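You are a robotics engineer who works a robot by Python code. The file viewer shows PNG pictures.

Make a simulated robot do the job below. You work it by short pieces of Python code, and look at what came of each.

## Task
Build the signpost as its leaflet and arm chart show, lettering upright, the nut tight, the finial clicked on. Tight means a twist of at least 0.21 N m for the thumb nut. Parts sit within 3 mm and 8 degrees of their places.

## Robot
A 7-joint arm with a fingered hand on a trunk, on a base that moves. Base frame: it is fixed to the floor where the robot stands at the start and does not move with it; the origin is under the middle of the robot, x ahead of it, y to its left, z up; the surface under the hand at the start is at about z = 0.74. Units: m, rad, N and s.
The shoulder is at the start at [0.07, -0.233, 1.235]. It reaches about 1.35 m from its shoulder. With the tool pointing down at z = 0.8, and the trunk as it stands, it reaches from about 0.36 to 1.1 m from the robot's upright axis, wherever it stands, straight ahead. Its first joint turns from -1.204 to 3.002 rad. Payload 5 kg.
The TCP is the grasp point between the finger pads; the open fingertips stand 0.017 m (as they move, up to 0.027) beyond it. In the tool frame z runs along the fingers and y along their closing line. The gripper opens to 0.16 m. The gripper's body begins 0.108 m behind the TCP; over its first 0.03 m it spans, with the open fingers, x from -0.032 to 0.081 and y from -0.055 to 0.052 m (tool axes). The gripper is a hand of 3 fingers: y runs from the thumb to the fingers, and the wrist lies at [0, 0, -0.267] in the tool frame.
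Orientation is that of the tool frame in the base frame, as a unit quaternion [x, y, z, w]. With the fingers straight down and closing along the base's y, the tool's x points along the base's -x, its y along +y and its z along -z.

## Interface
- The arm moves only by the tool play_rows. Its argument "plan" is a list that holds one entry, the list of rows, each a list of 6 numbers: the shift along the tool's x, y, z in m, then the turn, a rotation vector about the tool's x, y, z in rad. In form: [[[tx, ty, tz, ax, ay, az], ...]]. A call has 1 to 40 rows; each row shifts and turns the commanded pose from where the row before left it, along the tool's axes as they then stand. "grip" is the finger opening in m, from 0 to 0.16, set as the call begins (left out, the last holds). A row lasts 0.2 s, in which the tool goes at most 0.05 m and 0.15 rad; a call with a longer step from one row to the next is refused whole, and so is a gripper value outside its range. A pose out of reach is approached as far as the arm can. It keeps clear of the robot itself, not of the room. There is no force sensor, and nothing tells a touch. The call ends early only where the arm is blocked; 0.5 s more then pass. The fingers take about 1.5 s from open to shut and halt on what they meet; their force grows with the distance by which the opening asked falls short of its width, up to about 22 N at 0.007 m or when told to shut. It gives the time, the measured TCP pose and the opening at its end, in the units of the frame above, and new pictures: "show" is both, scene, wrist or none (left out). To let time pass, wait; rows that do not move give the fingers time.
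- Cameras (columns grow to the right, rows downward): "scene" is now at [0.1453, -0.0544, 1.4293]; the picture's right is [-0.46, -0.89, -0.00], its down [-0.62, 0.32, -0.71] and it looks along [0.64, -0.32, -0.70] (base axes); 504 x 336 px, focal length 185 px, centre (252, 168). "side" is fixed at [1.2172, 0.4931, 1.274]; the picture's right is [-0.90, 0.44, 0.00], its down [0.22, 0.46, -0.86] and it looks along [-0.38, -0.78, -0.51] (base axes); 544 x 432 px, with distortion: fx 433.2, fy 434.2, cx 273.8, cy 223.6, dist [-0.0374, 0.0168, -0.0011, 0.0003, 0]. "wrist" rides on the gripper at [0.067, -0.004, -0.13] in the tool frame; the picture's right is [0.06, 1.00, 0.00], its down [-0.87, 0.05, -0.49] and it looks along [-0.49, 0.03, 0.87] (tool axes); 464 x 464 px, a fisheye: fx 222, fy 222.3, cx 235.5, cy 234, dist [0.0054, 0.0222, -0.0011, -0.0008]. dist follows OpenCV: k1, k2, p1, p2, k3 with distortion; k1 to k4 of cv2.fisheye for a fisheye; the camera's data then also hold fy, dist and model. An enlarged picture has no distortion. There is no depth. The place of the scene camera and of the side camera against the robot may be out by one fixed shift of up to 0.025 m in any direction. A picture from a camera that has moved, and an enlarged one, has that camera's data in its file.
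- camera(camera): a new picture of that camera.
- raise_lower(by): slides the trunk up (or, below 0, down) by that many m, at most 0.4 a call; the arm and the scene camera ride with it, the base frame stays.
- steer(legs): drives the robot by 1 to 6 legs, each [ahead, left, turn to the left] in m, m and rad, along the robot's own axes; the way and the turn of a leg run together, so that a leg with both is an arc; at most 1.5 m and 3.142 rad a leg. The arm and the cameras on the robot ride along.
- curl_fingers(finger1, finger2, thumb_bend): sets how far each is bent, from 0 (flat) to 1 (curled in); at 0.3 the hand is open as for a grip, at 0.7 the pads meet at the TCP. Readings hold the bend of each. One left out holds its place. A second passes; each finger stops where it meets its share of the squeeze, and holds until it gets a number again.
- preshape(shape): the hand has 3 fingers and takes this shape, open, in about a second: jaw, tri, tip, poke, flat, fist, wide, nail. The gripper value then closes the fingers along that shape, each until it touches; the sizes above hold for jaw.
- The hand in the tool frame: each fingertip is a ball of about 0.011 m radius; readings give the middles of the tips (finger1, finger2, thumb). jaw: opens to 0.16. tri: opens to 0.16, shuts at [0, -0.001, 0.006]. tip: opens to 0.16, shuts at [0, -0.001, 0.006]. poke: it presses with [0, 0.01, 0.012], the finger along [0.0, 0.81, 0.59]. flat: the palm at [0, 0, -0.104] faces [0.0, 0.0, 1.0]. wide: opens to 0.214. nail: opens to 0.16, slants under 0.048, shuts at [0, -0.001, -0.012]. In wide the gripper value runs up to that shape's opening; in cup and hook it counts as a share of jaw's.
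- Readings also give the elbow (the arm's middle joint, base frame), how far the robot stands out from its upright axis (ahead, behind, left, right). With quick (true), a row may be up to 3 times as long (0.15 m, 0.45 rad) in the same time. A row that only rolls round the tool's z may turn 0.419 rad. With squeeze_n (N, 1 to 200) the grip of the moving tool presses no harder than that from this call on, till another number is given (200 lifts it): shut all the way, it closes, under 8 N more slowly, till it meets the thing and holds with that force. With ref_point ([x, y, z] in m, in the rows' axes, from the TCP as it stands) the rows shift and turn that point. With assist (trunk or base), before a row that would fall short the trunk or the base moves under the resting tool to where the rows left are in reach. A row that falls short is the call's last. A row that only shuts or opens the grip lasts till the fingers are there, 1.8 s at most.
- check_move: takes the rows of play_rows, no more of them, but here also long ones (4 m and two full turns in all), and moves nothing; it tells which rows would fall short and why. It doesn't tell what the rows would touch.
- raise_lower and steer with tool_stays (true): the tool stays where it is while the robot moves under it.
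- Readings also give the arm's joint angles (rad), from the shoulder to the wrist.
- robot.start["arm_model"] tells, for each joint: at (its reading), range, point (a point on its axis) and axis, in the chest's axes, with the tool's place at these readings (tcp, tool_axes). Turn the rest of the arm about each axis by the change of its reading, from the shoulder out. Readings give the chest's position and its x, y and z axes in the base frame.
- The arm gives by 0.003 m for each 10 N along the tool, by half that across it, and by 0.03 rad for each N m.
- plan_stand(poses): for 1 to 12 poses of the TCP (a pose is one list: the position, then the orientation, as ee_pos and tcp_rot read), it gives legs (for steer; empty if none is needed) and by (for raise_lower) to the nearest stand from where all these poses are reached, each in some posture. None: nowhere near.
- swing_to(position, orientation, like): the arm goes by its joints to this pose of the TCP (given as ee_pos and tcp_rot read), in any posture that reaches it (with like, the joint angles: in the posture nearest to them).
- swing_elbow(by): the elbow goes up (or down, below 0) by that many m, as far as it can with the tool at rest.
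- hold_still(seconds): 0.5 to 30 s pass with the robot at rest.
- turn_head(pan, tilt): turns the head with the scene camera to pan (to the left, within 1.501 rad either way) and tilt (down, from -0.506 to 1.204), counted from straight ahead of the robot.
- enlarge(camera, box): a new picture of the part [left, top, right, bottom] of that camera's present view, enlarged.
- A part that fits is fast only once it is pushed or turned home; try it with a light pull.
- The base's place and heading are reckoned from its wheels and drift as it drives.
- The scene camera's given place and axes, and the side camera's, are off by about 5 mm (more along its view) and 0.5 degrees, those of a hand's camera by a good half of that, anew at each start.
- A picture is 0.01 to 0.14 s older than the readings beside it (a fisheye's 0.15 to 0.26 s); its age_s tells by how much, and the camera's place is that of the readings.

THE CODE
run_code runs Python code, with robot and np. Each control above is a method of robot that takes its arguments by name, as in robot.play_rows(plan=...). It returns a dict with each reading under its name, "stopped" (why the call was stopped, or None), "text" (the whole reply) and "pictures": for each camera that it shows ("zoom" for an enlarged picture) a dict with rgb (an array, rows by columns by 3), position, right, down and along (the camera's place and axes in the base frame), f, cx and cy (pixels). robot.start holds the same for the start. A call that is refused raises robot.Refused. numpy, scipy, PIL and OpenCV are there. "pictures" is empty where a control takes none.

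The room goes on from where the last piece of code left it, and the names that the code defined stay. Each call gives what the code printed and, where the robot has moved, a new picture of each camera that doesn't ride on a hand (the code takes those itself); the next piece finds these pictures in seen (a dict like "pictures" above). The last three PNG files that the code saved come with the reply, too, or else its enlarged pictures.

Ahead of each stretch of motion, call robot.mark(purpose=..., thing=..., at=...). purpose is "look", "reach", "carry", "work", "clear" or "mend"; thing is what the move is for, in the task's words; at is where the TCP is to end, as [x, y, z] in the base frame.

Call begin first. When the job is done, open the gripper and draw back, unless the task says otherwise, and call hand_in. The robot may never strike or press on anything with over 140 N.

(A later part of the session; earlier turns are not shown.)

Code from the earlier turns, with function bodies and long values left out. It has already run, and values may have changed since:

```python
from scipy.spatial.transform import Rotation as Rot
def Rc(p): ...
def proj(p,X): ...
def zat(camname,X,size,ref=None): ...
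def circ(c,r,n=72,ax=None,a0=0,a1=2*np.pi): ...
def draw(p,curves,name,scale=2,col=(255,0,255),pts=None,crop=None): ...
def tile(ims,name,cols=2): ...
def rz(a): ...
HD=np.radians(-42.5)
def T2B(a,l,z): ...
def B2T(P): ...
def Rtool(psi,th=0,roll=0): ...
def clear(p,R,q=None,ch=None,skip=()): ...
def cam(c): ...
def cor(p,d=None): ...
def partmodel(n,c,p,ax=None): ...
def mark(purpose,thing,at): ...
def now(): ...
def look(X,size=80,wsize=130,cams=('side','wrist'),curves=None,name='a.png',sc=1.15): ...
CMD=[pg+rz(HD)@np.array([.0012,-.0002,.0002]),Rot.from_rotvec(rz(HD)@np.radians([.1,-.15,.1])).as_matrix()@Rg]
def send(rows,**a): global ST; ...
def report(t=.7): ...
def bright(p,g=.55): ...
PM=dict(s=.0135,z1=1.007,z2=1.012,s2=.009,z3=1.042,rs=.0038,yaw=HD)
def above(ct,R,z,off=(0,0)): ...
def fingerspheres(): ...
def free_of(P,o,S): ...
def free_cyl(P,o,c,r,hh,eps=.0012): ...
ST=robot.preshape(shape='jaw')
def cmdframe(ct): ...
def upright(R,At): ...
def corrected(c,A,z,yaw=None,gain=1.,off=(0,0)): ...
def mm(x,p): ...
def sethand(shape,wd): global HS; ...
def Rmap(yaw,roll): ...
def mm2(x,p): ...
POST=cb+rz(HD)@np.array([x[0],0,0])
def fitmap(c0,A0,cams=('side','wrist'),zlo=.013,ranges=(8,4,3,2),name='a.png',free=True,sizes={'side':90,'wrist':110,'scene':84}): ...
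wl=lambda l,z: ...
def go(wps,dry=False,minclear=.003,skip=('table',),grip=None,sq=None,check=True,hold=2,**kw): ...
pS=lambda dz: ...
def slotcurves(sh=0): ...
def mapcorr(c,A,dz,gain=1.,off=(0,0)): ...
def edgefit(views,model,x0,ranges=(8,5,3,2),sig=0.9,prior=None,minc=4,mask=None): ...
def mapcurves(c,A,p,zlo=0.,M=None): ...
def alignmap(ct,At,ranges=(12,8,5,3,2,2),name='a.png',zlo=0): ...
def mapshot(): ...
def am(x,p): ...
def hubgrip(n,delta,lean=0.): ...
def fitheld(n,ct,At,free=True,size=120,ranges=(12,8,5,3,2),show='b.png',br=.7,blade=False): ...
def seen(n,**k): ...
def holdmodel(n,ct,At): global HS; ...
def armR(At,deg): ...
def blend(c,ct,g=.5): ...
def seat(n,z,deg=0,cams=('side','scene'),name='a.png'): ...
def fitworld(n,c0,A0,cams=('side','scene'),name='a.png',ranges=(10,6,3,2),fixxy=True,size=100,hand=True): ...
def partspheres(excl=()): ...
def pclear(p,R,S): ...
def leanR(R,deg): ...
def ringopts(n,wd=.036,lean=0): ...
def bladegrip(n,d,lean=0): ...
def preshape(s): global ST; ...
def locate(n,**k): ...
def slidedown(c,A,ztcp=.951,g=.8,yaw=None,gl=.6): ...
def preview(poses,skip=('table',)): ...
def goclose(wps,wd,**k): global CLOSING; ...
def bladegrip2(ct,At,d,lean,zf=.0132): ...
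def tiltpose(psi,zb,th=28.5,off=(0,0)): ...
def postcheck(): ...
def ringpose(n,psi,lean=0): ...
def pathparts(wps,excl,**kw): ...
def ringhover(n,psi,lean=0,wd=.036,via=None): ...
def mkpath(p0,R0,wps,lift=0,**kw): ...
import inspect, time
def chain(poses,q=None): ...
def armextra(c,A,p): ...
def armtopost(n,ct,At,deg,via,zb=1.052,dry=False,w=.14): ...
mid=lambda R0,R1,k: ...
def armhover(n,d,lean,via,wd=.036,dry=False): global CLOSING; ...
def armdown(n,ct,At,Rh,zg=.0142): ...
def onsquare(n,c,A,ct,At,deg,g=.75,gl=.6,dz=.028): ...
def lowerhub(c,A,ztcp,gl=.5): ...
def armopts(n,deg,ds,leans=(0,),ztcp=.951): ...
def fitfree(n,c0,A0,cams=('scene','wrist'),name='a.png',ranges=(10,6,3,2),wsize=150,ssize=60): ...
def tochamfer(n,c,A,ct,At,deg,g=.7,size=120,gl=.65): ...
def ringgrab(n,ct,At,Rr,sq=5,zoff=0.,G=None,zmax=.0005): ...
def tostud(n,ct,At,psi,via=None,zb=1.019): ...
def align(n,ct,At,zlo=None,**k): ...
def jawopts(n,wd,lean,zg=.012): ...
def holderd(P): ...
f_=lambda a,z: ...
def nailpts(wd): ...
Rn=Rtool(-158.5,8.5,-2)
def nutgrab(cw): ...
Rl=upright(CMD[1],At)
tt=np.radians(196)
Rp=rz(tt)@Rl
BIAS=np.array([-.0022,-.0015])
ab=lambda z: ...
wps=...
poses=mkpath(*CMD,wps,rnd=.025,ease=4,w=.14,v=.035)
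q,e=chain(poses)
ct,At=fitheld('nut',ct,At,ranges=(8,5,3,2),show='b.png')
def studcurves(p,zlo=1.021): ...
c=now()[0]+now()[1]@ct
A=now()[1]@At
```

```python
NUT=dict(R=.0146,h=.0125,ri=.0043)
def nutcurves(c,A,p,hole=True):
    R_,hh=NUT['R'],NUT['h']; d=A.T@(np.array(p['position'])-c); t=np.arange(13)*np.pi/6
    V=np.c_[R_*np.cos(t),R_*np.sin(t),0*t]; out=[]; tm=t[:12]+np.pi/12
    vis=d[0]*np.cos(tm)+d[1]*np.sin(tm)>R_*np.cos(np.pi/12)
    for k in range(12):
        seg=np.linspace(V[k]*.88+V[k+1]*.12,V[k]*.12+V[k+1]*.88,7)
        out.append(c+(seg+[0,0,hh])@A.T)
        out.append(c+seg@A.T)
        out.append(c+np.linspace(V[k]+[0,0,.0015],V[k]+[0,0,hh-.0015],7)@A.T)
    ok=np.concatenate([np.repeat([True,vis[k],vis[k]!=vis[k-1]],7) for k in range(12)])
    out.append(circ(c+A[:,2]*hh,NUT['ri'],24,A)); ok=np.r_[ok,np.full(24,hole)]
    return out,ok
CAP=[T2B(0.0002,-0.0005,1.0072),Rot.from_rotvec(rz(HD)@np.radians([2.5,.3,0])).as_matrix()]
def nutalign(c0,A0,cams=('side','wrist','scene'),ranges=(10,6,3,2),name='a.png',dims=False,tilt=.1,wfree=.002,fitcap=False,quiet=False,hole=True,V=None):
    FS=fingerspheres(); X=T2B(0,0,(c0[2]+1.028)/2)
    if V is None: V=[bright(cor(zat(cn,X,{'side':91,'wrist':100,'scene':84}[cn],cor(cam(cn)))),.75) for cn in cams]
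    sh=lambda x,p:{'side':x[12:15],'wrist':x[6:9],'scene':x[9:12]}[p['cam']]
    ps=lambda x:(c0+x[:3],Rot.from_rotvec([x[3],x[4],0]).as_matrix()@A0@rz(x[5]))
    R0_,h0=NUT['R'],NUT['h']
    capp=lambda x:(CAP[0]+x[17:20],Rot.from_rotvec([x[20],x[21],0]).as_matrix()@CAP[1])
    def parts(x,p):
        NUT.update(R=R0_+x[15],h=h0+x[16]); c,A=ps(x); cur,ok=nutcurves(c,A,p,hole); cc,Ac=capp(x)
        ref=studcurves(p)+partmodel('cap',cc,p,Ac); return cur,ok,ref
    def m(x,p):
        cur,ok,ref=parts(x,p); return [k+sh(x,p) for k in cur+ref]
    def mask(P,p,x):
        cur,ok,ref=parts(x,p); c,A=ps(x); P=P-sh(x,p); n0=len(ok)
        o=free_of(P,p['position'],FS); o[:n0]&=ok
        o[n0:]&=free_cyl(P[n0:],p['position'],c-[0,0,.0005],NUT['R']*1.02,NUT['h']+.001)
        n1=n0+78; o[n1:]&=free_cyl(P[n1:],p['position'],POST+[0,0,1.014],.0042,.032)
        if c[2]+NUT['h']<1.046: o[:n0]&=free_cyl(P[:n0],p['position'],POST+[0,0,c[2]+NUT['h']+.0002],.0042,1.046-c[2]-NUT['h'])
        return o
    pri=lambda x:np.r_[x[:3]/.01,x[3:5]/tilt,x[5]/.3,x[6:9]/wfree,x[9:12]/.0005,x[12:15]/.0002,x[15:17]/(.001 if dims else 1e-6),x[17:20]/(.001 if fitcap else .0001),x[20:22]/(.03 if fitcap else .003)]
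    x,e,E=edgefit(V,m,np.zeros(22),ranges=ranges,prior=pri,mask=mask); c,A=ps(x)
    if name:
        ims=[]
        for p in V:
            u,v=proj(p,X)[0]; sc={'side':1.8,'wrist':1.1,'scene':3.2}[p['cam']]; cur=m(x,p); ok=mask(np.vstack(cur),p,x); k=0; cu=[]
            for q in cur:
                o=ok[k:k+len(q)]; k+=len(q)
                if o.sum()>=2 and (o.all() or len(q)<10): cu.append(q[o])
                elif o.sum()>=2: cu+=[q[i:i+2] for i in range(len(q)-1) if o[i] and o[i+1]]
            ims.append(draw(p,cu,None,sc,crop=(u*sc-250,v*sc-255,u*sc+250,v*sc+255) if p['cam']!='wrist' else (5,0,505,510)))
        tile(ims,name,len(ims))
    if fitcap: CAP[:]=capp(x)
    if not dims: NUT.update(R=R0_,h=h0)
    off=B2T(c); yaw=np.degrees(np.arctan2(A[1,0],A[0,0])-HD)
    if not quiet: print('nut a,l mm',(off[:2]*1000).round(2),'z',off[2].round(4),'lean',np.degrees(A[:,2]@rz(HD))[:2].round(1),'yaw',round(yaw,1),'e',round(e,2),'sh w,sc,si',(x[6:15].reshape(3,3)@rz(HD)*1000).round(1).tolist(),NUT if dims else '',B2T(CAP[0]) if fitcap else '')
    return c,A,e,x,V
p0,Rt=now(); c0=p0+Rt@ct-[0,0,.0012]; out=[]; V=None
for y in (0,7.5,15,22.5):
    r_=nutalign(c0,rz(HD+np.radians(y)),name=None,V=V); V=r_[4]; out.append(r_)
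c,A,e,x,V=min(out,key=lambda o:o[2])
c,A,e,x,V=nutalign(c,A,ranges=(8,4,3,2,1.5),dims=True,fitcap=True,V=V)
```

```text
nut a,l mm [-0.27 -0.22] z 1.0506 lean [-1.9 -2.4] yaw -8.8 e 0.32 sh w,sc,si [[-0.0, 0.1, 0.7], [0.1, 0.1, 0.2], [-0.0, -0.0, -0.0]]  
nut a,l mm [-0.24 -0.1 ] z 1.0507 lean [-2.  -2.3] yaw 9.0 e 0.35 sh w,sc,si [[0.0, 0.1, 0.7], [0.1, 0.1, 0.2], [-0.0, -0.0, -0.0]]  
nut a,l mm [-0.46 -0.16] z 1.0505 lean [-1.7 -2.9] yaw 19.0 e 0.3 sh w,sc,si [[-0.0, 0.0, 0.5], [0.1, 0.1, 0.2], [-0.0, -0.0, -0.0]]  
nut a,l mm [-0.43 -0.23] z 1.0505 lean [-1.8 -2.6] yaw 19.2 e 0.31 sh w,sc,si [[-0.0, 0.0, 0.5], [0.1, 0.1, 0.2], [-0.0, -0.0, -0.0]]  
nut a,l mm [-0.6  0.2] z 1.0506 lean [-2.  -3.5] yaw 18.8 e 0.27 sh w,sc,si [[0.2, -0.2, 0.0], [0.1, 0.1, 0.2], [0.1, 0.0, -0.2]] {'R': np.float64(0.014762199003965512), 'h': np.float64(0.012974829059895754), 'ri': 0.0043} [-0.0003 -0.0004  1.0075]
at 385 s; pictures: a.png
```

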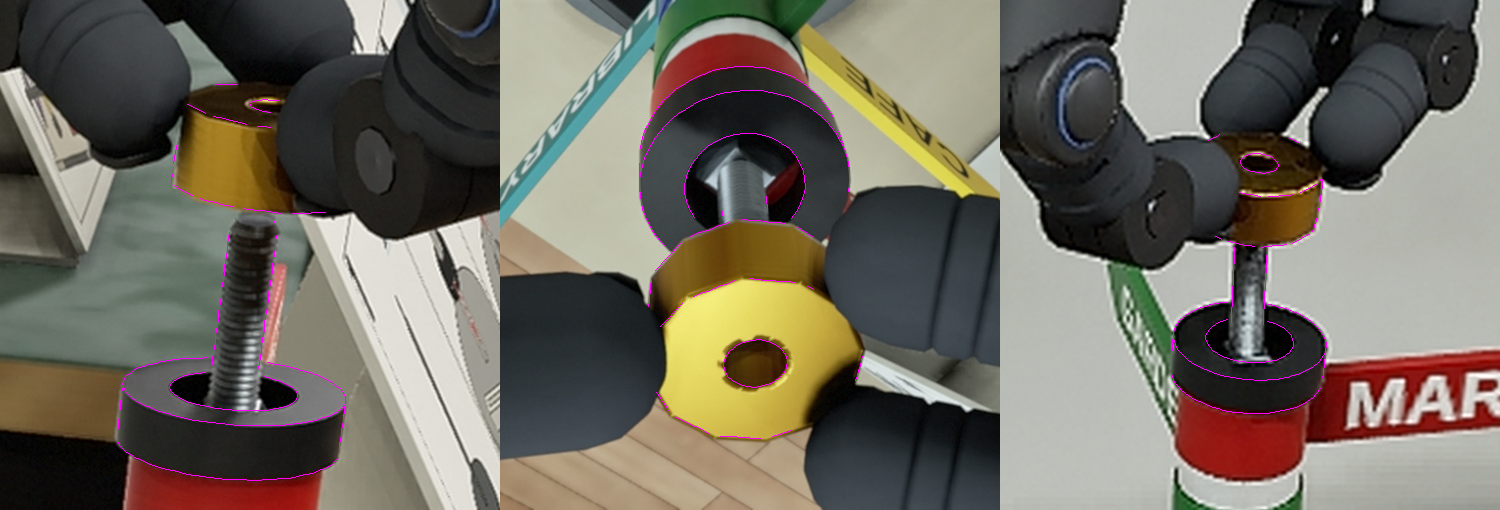

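```python
def nutmove(c,A,z,g=.8,gl=.85,v=.003):
    pA,RA=corrected(c,A,z,None,gain=gl,off=B2T(c)[:2]*(1-g)); dR=RA@CMD[1].T; cn=pA+dR@(c-CMD[0])
    go([(pA,RA)],v=v,w=.025,ease=0,rnd=0,skip=('table','post'),hold=0); return cn,dR@A
cn,An=nutmove(c,A,1.0468)
c,A,e,x,V=nutalign(cn,An,ranges=(12,8,4,3,2,1.5))
```

```text
rows 3 clear (0.092, 'chart', array([0.002, 0.002, 1.046])) margin 0.13
t 386.3 cmd [0.0017 0.0017 1.046 ] grip 0.0181 q [ 0.02  2.4  -0.57  1.98 -1.    0.61 -2.66] read-cmd [-3.3 -2.6  4.2] [-2.7 -1.4  5.5] deg [-0.27  0.49 -0.23]
nut a,l mm [-0.37  0.24] z 1.0472 lean [-0.4 -0.5] yaw 18.9 e 0.31 sh w,sc,si [[-0.2, -1.8, -0.9], [0.1, 0.0, 0.2], [0.1, 0.0, -0.1]]
at 386 s; pictures: scene, side, a.png
```

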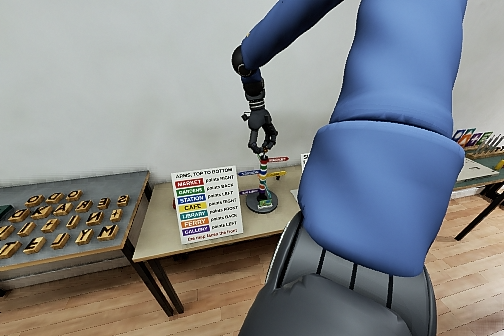

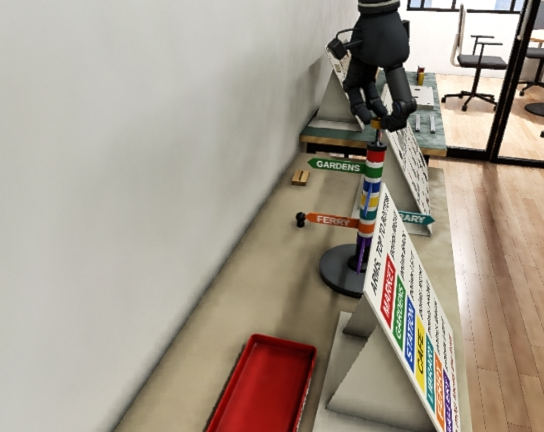

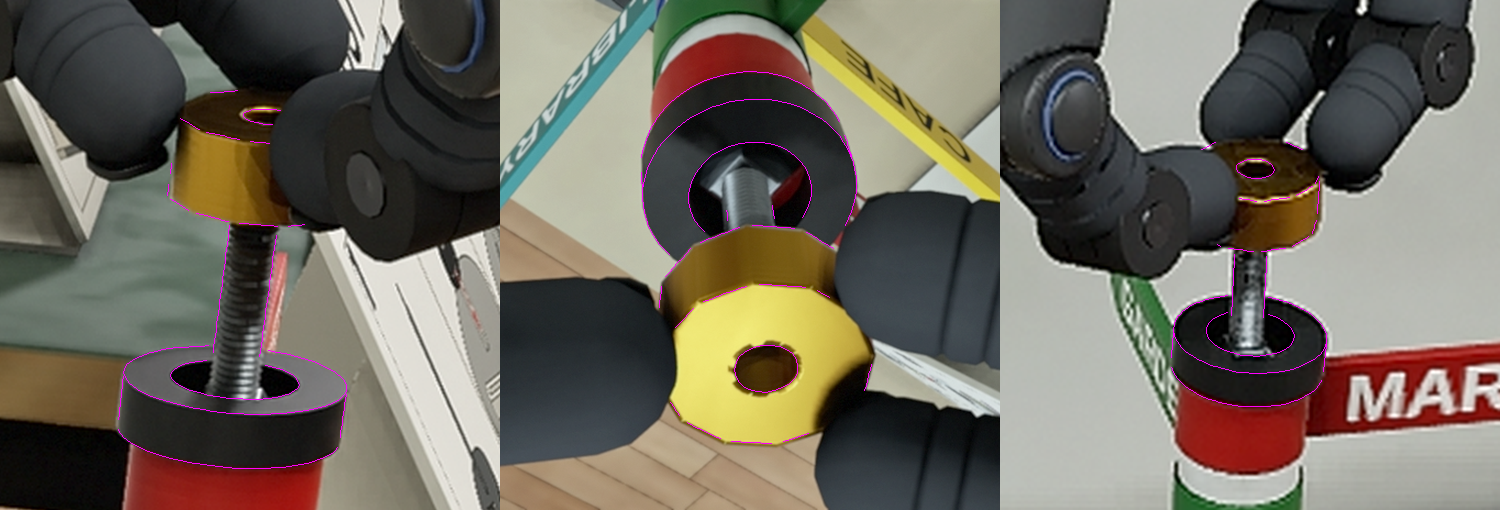

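```python
cn,An=nutmove(c,A,1.0427,g=.5,gl=0,v=.0015)
c,A,e,x,V=nutalign(cn+[0,0,.001],An,ranges=(12,8,4,3,2,1.5))
p0,Rt=now(); print('in tool',(Rt.T@(c+x[6:9]-p0)*1000).round(2))
```

```text
rows 3 clear (0.09, 'chart', array([0.002, 0.002, 1.042])) margin 0.18
t 387.2 cmd [0.0019 0.0016 1.0415] grip 0.0179 q [ 0.02  2.4  -0.57  1.98 -1.    0.6  -2.66] read-cmd [-2.9 -2.3  3.6] [-0.3 -1.6  3.1] deg [-0.18  0.52 -0.12]
nut a,l mm [-0.44 -0.21] z 1.0415 lean [-1.3 -1.4] yaw 18.6 e 0.31 sh w,sc,si [[0.8, -0.7, 0.2], [0.1, 0.0, 0.3], [0.1, 0.0, -0.2]]  
in tool [1.63 0.8  3.26]
at 387 s; pictures: scene, side, a.png
```

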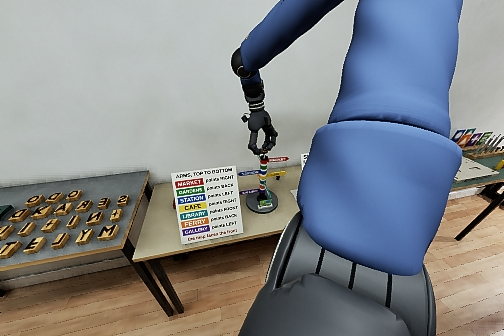

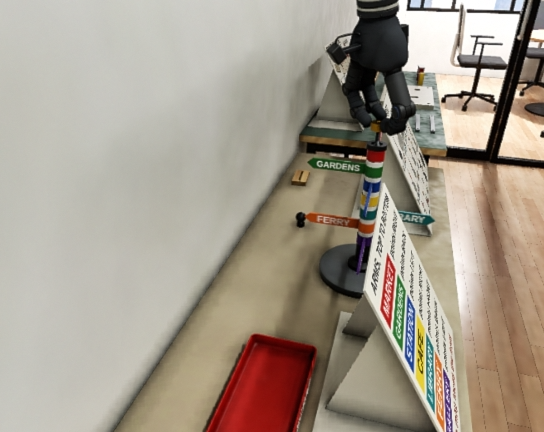

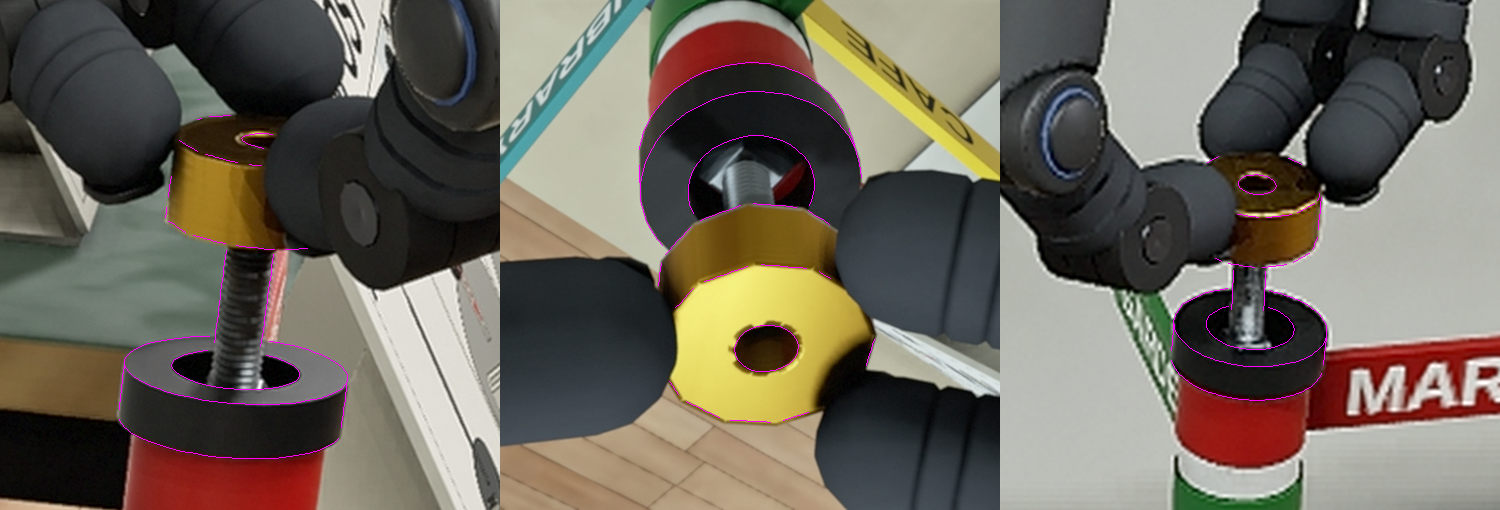

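```python
cn,An=nutmove(c,A,c[2]-.005,g=.3,gl=.3,v=.0018)
c,A,e,x,V=nutalign(cn+[0,0,.001],An,ranges=(14,8,4,3,2,1.5))
p0,Rt=now(); print('in tool',(Rt.T@(c+x[6:9]-p0)*1000).round(2))
```

```text
rows 3 clear (0.088, 'chart', array([0.002, 0.002, 1.037])) margin 0.18
t 388.2 cmd [0.002  0.0016 1.0365] grip 0.0179 q [ 0.01  2.39 -0.57  1.98 -1.    0.61 -2.67] read-cmd [-3.6 -3.6  4.9] [-2.5 -2.7  4.9] deg [ 0.43  0.69 -0.09]
nut a,l mm [-0.11 -0.24] z 1.0378 lean [ 0.  -3.7] yaw 17.7 e 0.31 sh w,sc,si [[-0.5, -1.5, 0.0], [0.1, 0.1, 0.3], [0.2, -0.0, -0.1]]  
in tool [1.62 0.2  3.31]
at 388 s; pictures: scene, side, a.png
```

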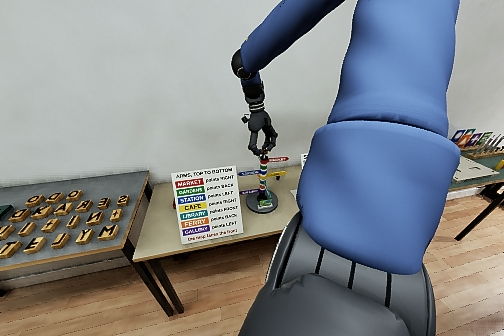

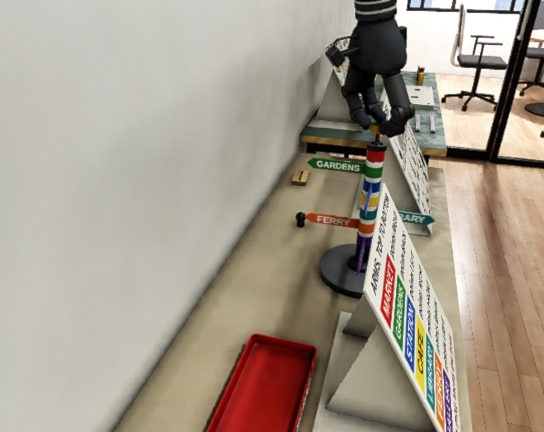

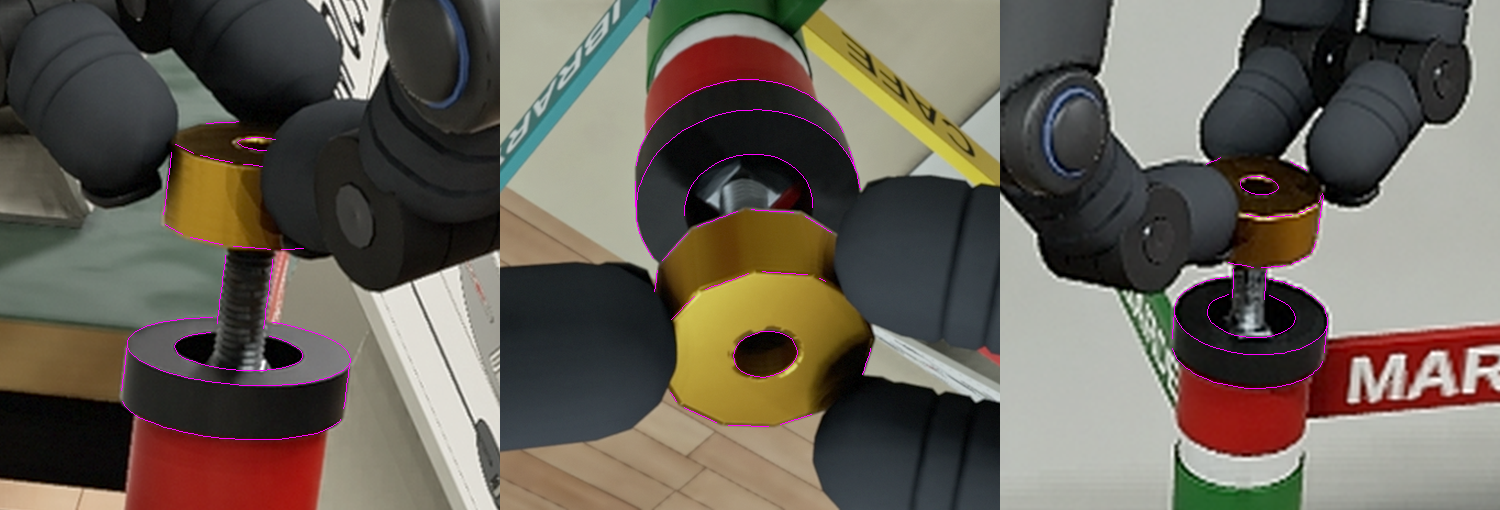

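```python
go([(CMD[0]+rz(HD)@[.0001,.0009,-.004],CMD[1])],v=.0015,ease=0,rnd=0,skip=('table','post'),hold=0)
c,A,e,x,V=nutalign(c-[0,0,.002],Rot.from_rotvec(.6*np.cross(A[:,2],[0,0,1.])).as_matrix()@A,ranges=(16,10,6,3,2,1.5))
p0,Rt=now(); print('in tool',(Rt.T@(c+x[6:9]-p0)*1000).round(2),ST['fingertips'])
```

```text
rows 3 clear (0.085, 'chart', array([0.002, 0.003, 1.033])) margin 0.18
t 389.0 cmd [0.0021 0.0025 1.0325] grip 0.0178 q [ 0.    2.38 -0.57  1.98 -1.    0.6  -2.66] read-cmd [-2.5 -1.9  5. ] [-1.  -2.3  4.2] deg [ 0.28  0.76 -0.22]
nut a,l mm [0.08 0.1 ] z 1.0333 lean [ 0.6 -3. ] yaw 15.4 e 0.3 sh w,sc,si [[0.3, 0.6, 0.3], [0.1, 0.2, 0.0], [0.0, 0.1, -0.3]]  
in tool [1.5  0.2  3.76] [[0.0142, 0.0193, -0.0111], [-0.0156, 0.0186, -0.011], [0.0006, -0.023, -0.0131]]
at 389 s; pictures: scene, side, a.png
```

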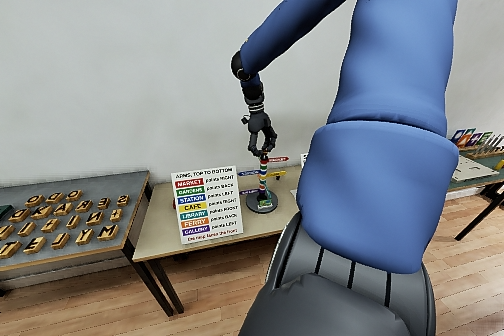

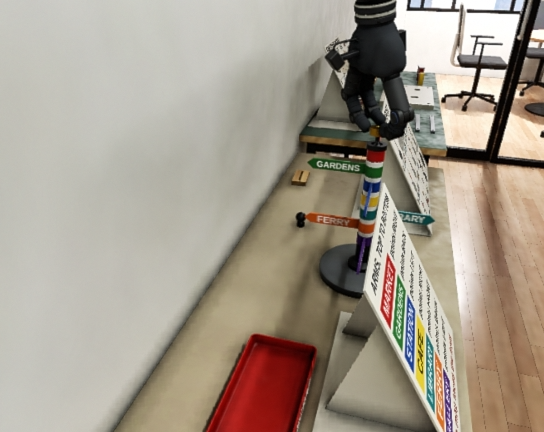

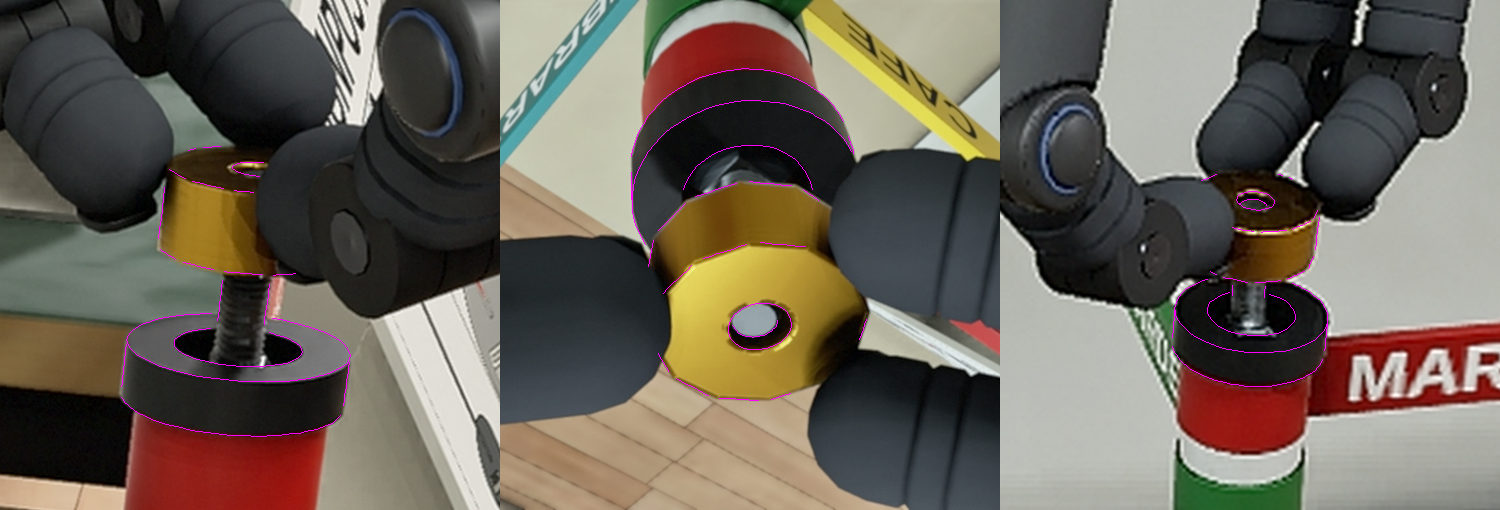

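```python
def nutstep(c,A,dz,gl=.5,lat=(0,0),v=.002):
    cm=c+A[:,2]*.0065; dR=Rot.from_rotvec(gl*np.cross(A[:,2],[0,0,1.])).as_matrix()
    go([(cm+dR@(CMD[0]-cm)+rz(HD)@[lat[0],lat[1],-dz],dR@CMD[1])],v=v,w=.02,ease=0,rnd=0,skip=('table','post'),hold=0)
    out=[];V=None
    for k in (1,.55,.1):
        r_=nutalign(np.r_[POST[:2],c[2]-dz*k],dR@A,ranges=(10,6,3,2),name=None,V=V,quiet=True,hole=False); V=r_[4]; out.append(r_)
    print([(round(o[0][2],4),round(o[2],2)) for o in out])
    c,A,e,x,V=min(out,key=lambda o:o[2]); c,A,e,x,V=nutalign(c,A,ranges=(8,4,3,2,1.5),V=V,hole=False)
    p0,Rt=now(); print('in tool',(Rt.T@(c+x[6:9]-p0)*1000).round(2),'cmd-nut z',round((CMD[0][2]-c[2])*1000,1)); return c,A
c,A=nutstep(c,A,.007,lat=(0,.0002))
```

```text
rows 4 clear (0.082, 'chart', array([0.002, 0.003, 1.025])) margin 0.19
t 390.1 cmd [0.0022 0.0025 1.0255] grip 0.0179 q [-0.02  2.38 -0.56  1.99 -1.    0.57 -2.64] read-cmd [-4.2 -3.1  4.7] [-2.4 -2.9  7.1] deg [ 0.22  0.42 -0.03]
[(np.float64(1.0268), 0.31), (np.float64(1.0268), 0.31), (np.float64(1.032), 0.34)]
nut a,l mm [-0.01  0.56] z 1.0268 lean [-1.1 -2.1] yaw 17.8 e 0.27 sh w,sc,si [[-0.7, -0.9, -0.2], [0.1, 0.0, 0.2], [0.0, 0.1, -0.1]]  
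in tool [1.92 0.34 3.18] cmd-nut z -1.4
at 390 s; pictures: scene, side, a.png
```

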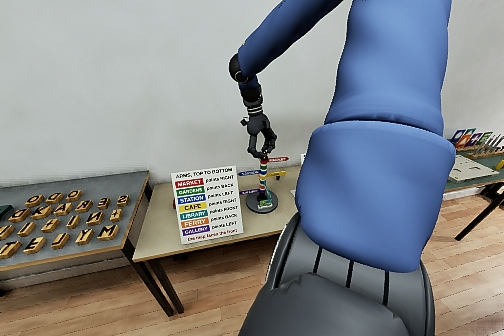

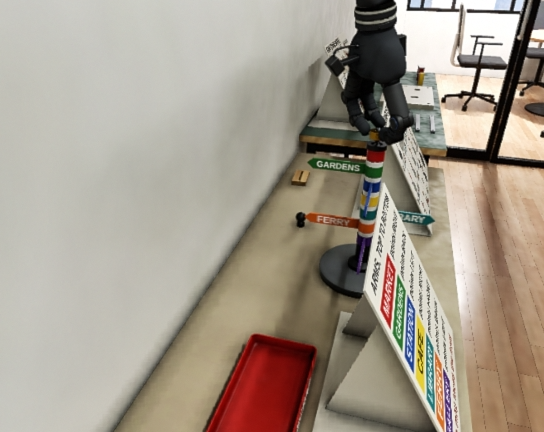

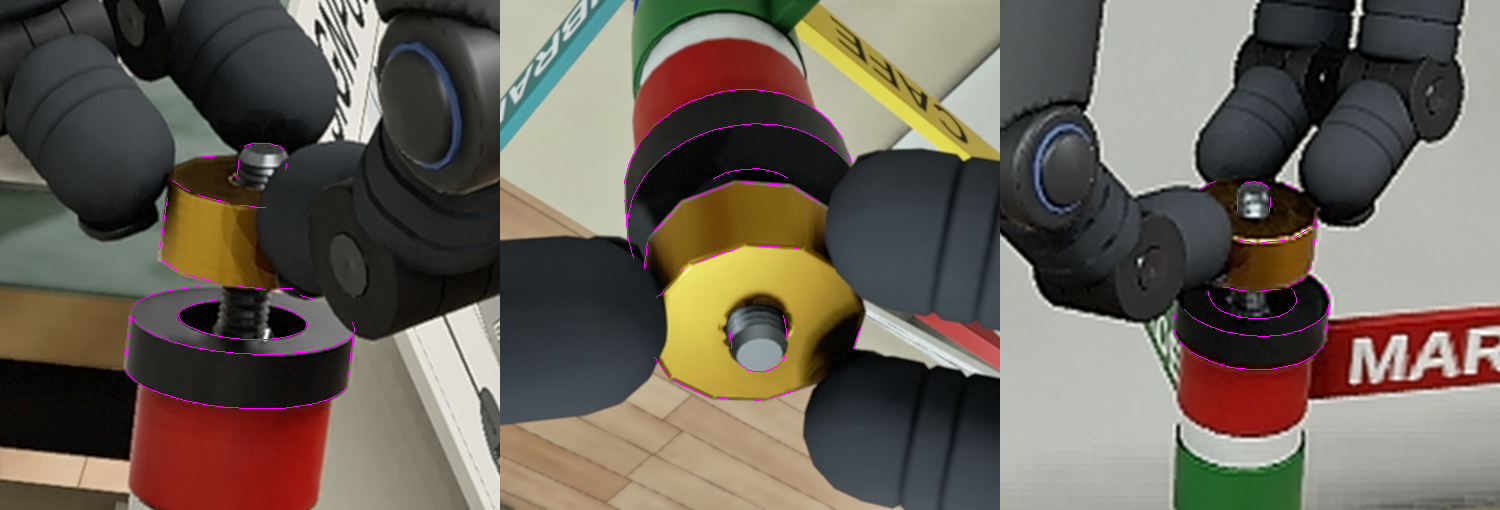

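```python
c,A=nutstep(c,A,.0055,gl=.3,lat=(.0001,-.0002))
```

```text
rows 3 clear (0.077, 'chart', array([0.002, 0.002, 1.02 ])) margin 0.19
t 391.0 cmd [0.0022 0.0023 1.0199] grip 0.0186 q [-0.03  2.38 -0.56  1.99 -1.    0.56 -2.64] read-cmd [-3.7 -2.8  5.9] [-1.6 -2.8  4.9] deg [ 0.33  0.25 -0.21]
[(np.float64(1.0214), 0.36), (np.float64(1.0214), 0.36), (np.float64(1.0241), 0.36)]
nut a,l mm [1.39 2.09] z 1.0236 lean [-5.6 -5.9] yaw 20.3 e 0.33 sh w,sc,si [[-0.7, -0.8, 0.1], [0.1, 0.2, 0.1], [-0.0, 0.1, -0.1]]  
in tool [ 3.28 -0.31  1.39] cmd-nut z -3.7
at 391 s; pictures: scene, side, a.png
```

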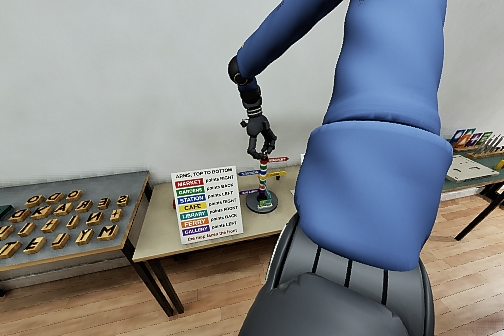

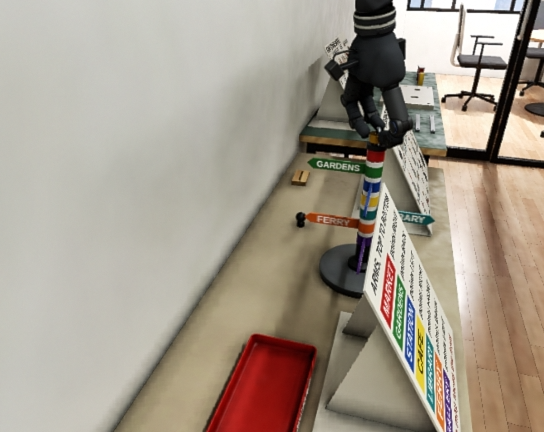

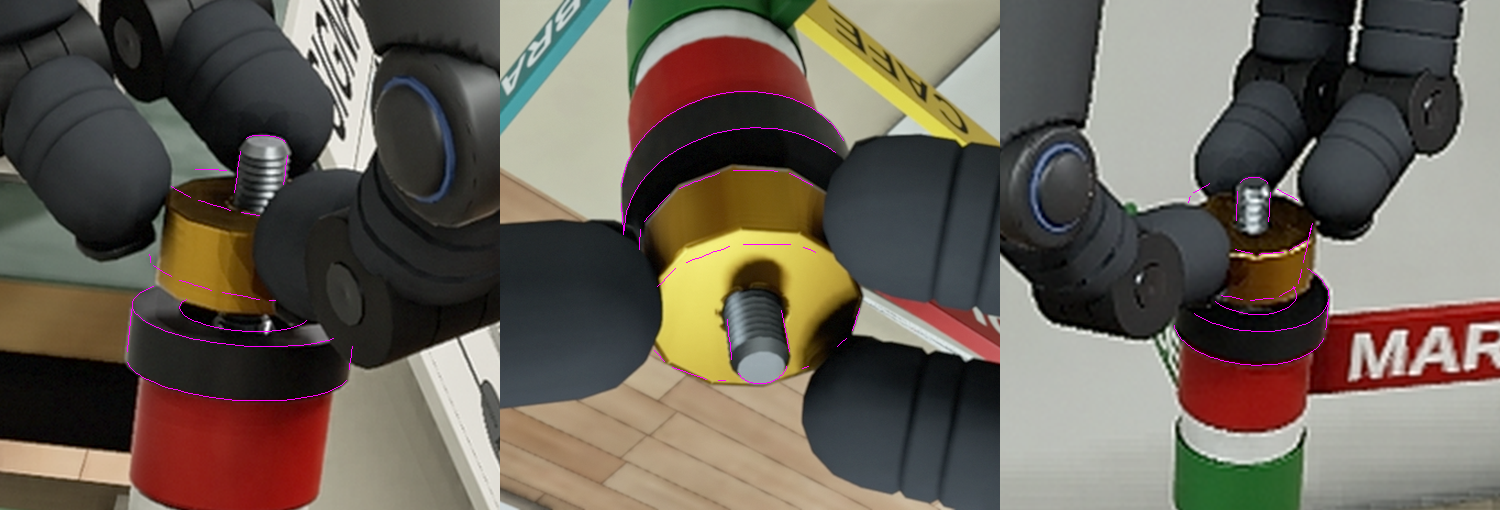

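```python
def nutfit(zs,yaw,lean=(0,0),name='a.png',tilt=.04):
    out=[];V=None
    A0=Rot.from_rotvec(rz(HD)@np.radians([-lean[1],lean[0],0])).as_matrix()
    for z in zs:
        for y in (yaw if np.iterable(yaw) else [yaw]):
            r_=nutalign(np.r_[POST[:2],z],A0@rz(HD+np.radians(y)),ranges=(8,5,3,2),name=None,V=V,quiet=True,hole=False,tilt=tilt); V=r_[4]
            out.append((r_[2]+max(0,np.linalg.norm(B2T(r_[0])[:2])-.0008)*300,r_))
    c,A,e,x,V=min(out,key=lambda o:o[0])[1]; c,A,e,x,V=nutalign(c,A,ranges=(4,3,2,1.5),V=V,hole=False,name=name,tilt=tilt)
    p0,Rt=now(); print('   tries',[(round(float(o[1][0][2]),4),round(float(o[0]),2)) for o in out],'in tool',(Rt.T@(c+x[6:9]-p0)*1000).round(2),'cmd-nut z',round((CMD[0][2]-c[2])*1000,1)); return c,A
c,A=nutfit([1.0214],18,(-.5,-1.5),name='b.png')
go([(CMD[0]-[0,0,.003],CMD[1])],v=.0015,ease=0,rnd=0,skip=('table','post'),hold=0)
c,A=nutfit([1.0184,1.020,1.0214],18,(-.5,-1.5))
```

```text
nut a,l mm [0.24 0.2 ] z 1.0215 lean [-0.9 -0.3] yaw 18.6 e 0.3 sh w,sc,si [[-0.6, -0.7, 0.2], [0.1, 0.2, 0.1], [0.0, 0.1, -0.1]]  
   tries [(1.0214, 0.35)] in tool [1.82 0.27 3.82] cmd-nut z -1.6
rows 3 clear (0.075, 'chart', array([0.002, 0.002, 1.017])) margin 0.19
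t 391.9 cmd [0.0022 0.0023 1.0169] grip 0.019 q [-0.03  2.38 -0.56  1.99 -1.    0.56 -2.64] read-cmd [-3.7 -3.   8.4] [-0.8 -4.6  7.1] deg [ 0.31  0.2  -0.23]
nut a,l mm [0.24 0.16] z 1.0215 lean [-1.1 -0.2] yaw 18.7 e 0.33 sh w,sc,si [[-0.6, -0.5, 0.5], [0.1, 0.3, 0.2], [0.0, 0.1, -0.1]]  
   tries [(1.0199, 0.62), (1.0214, 0.37), (1.0214, 0.37)] in tool [1.82 0.06 2.96] cmd-nut z -4.6
at 392 s; pictures: scene, side, b.png, a.png
```

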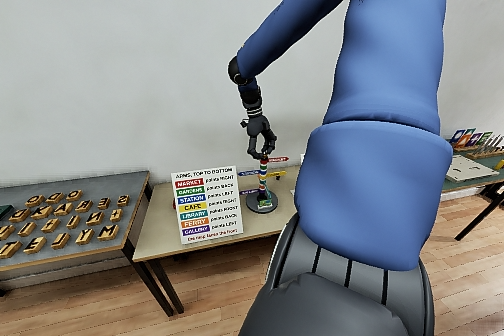

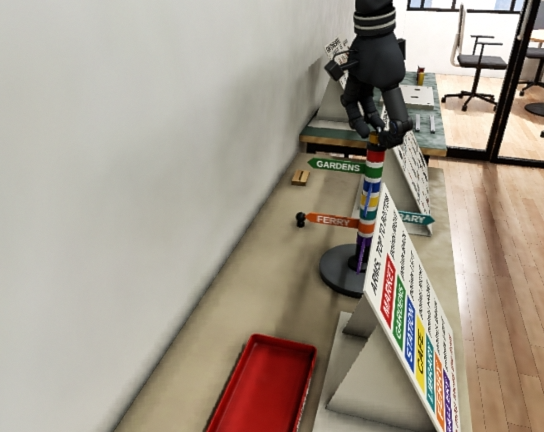

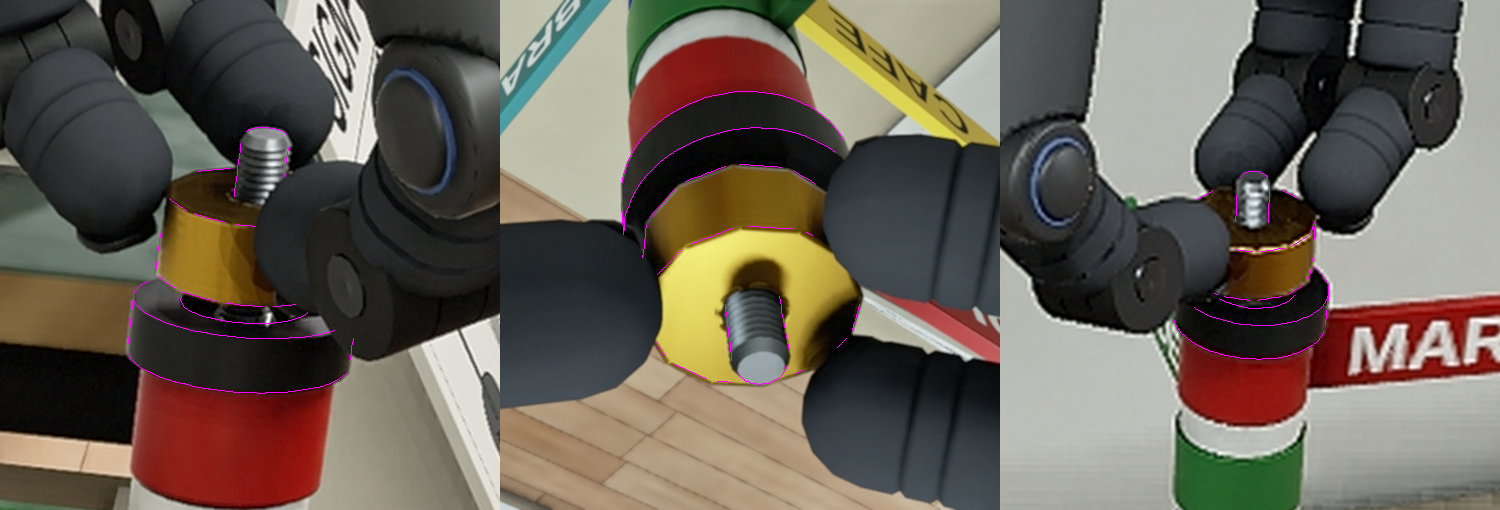

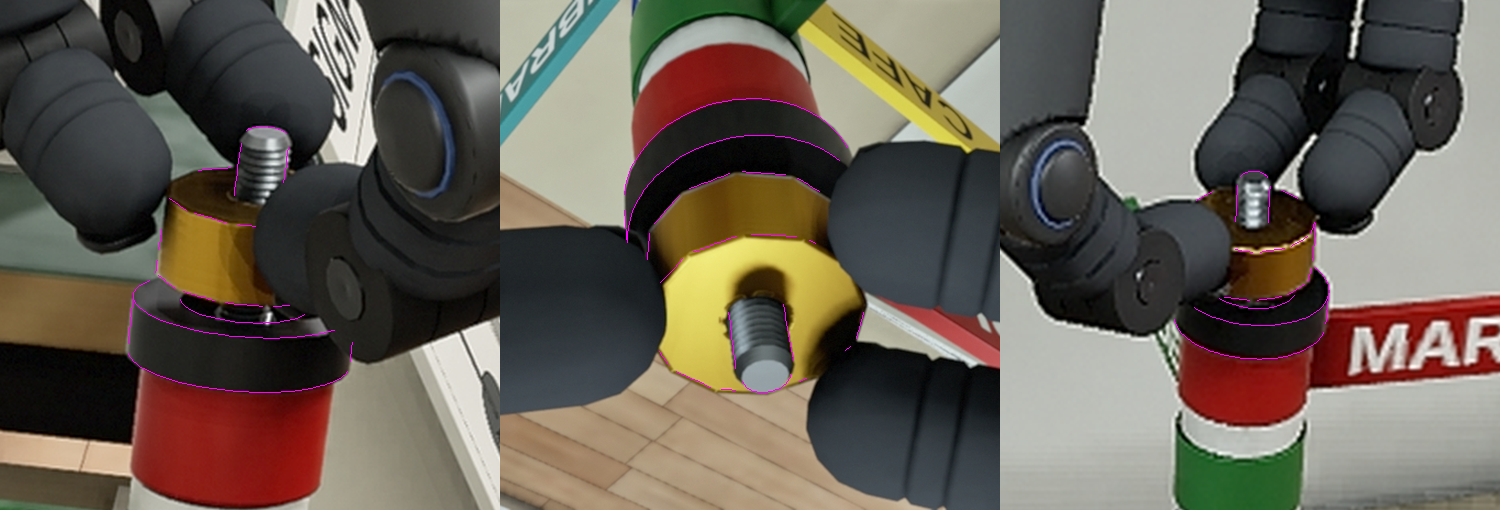

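```python
AX=np.array([.0030,.0025])
Rv=Rtool(47); pv=T2B(AX[0],AX[1],1.0365-.0042)
mark('reach','thumb nut',pv)
sethand('nail',.038)
go([(CMD[0]+[0,0,.003],CMD[1]),(pv,Rv)],v=.005,w=.06,ease=0,rnd=0,skip=('table','post'),hold=0,grip=.038)
preshape('jaw')
c,A=nutfit([1.0215],18,(0,0))
print(ST["joints allow a turn about the tool's z of"],ST['joint angles'])
```

```text
rows 6 clear (0.075, 'chart', array([0.002, 0.002, 1.021])) margin 0.19
t 393.5 cmd [0.003  0.0025 1.0323] grip 0.0359 q [ 0.22  2.37 -0.71  2.05 -0.86  0.51 -2.8 ] read-cmd [-4.4 -2.5  4.7] [-2.5 -2.2  4.4] deg [-0.06  0.48 -0.03]
nut a,l mm [0.24 0.41] z 1.0218 lean [-1.6 -0.5] yaw 19.4 e 0.3 sh w,sc,si [[-0.1, -0.7, -0.0], [0.1, 0.1, 0.1], [0.0, 0.1, -0.1]]  
   tries [(1.0218, 0.33)] in tool [ 0.48  1.14 14.59] cmd-nut z 10.5
Traceback (most recent call last):
  File "code202", line 8, in <module>
    print(ST["joints allow a turn about the tool's z of"],ST['joint angles'])
          ~~^^^^^^^^^^^^^^^^^^^^^^^^^^^^^^^^^^^^^^^^^^^^^
KeyError: "joints allow a turn about the tool's z of"
at 394 s; pictures: scene, side, a.png
```

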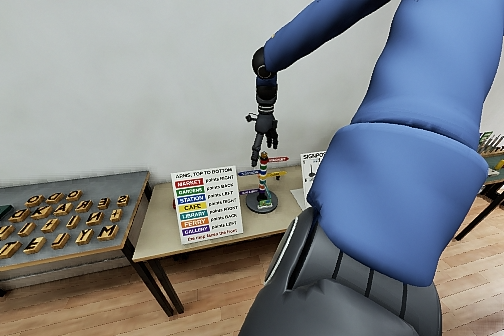

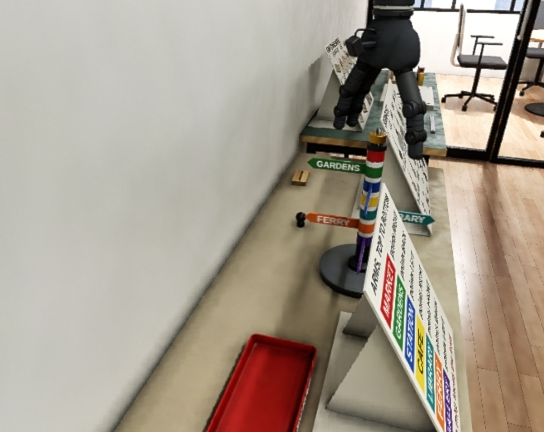

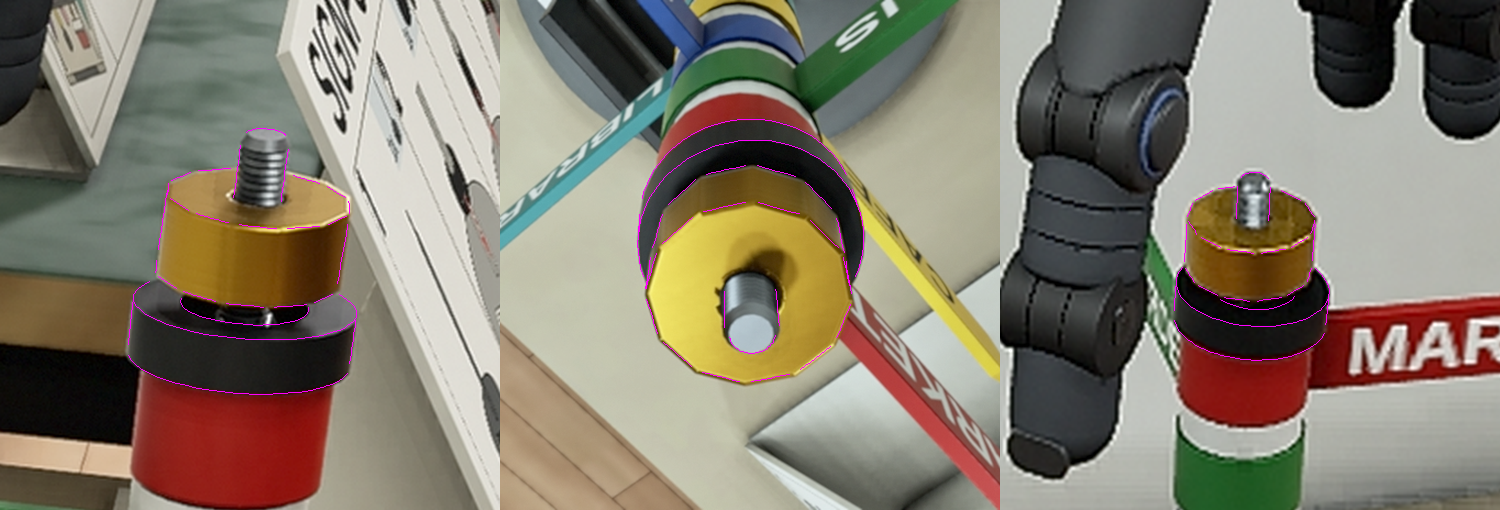

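```python
sethand('jaw',.038)
send([[0,.0005,0,0,0,0],[0,.0005,0,0,0,0]]+[[0.]*6]*3,grip=.038,squeeze_n=200); report()
def axis_in_tool(c,x):
    p0,Rt=now(); return Rt.T@(np.r_[POST[:2],c[2]]+x[6:9]-p0)
def nutfit(zs,yaw,lean=(0,0),name='a.png',tilt=.03):
    out=[];V=None
    A0=Rot.from_rotvec(rz(HD)@np.radians([-lean[1],lean[0],0])).as_matrix()
    for z in zs:
        for y in (yaw if np.iterable(yaw) else [yaw]):
            r_=nutalign(np.r_[POST[:2],z],A0@rz(HD+np.radians(y)),ranges=(8,5,3,2),name=None,V=V,quiet=True,hole=False,tilt=tilt); V=r_[4]
            out.append((r_[2]+max(0,np.linalg.norm(B2T(r_[0])[:2])-.0008)*300,r_))
    c,A,e,x,V=min(out,key=lambda o:o[0])[1]; c,A,e,x,V=nutalign(c,A,ranges=(4,3,2,1.5),V=V,hole=False,name=name,tilt=tilt)
    p0,Rt=now(); print('   tries',[(round(float(o[1][0][2]),4),round(float(o[0]),2)) for o in out],'nut in tool',(Rt.T@(c+x[6:9]-p0)*1000).round(2),'axis',(axis_in_tool(c,x)*1000).round(2),'cmd-nut z',round((CMD[0][2]-c[2])*1000,1)); return c,A
c,A=nutfit([1.0217],19.4,(-1,0)); print(ST['text'])
```

```text
t 397.5 cmd [0.0037 0.0018 1.0323] grip 0.038 q [ 0.22  2.37 -0.71  2.05 -0.86  0.51 -2.8 ] read-cmd [-4.3 -3.1  5.4] [-2.7 -2.3  5.1] deg [-0.17  0.53 -0.03]
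nut a,l mm [0.24 0.12] z 1.0217 lean [-0.9  0.7] yaw 18.8 e 0.35 sh w,sc,si [[-0.4, -0.7, 0.5], [0.0, -0.1, 0.1], [0.1, 0.1, -0.1]]  
   tries [(1.0218, 0.33)] nut in tool [ 0.92 -0.09 15.43] axis [ 0.67 -0.18 15.43] cmd-nut z 10.6
t: 397.5
ee_pos: [0.7432, -0.0831, 1.0374]
tcp_rot: [0.999, 0.039, -0.002, -0.001]
grip_width: 0.038
shape: jaw
bend: [0.61, 0.61, 0.61]
fingertips: [[0.0151, 0.0289, 0.0063], [-0.0148, 0.0297, 0.0056], [-0.0004, -0.0305, 0.0052]]
joint angles: [0.215, 2.368, -0.71, 2.049, -0.859, 0.511, -2.801]
elbow: [0.3649, -0.0132, 1.6148]
joints allow a turn about the tool's z of: [5.934, -0.175]
trunk travel left (down, up): [-0.625, 0.315]
robot x, y, heading: [0.2641, 0.628, 0.128]
stands out: [0.474, 0.28, 0.28, 0.844]
chest position: [0.2687, 0.6194, 1.2342]
chest axes: [[0.9918, 0.1277, -0.0013], [-0.1277, 0.9918, 0.006], [0.0021, -0.0058, 1.0]]
head pan, tilt: [-1.094, 0.602]
at 398 s; pictures: scene, side, a.png
```

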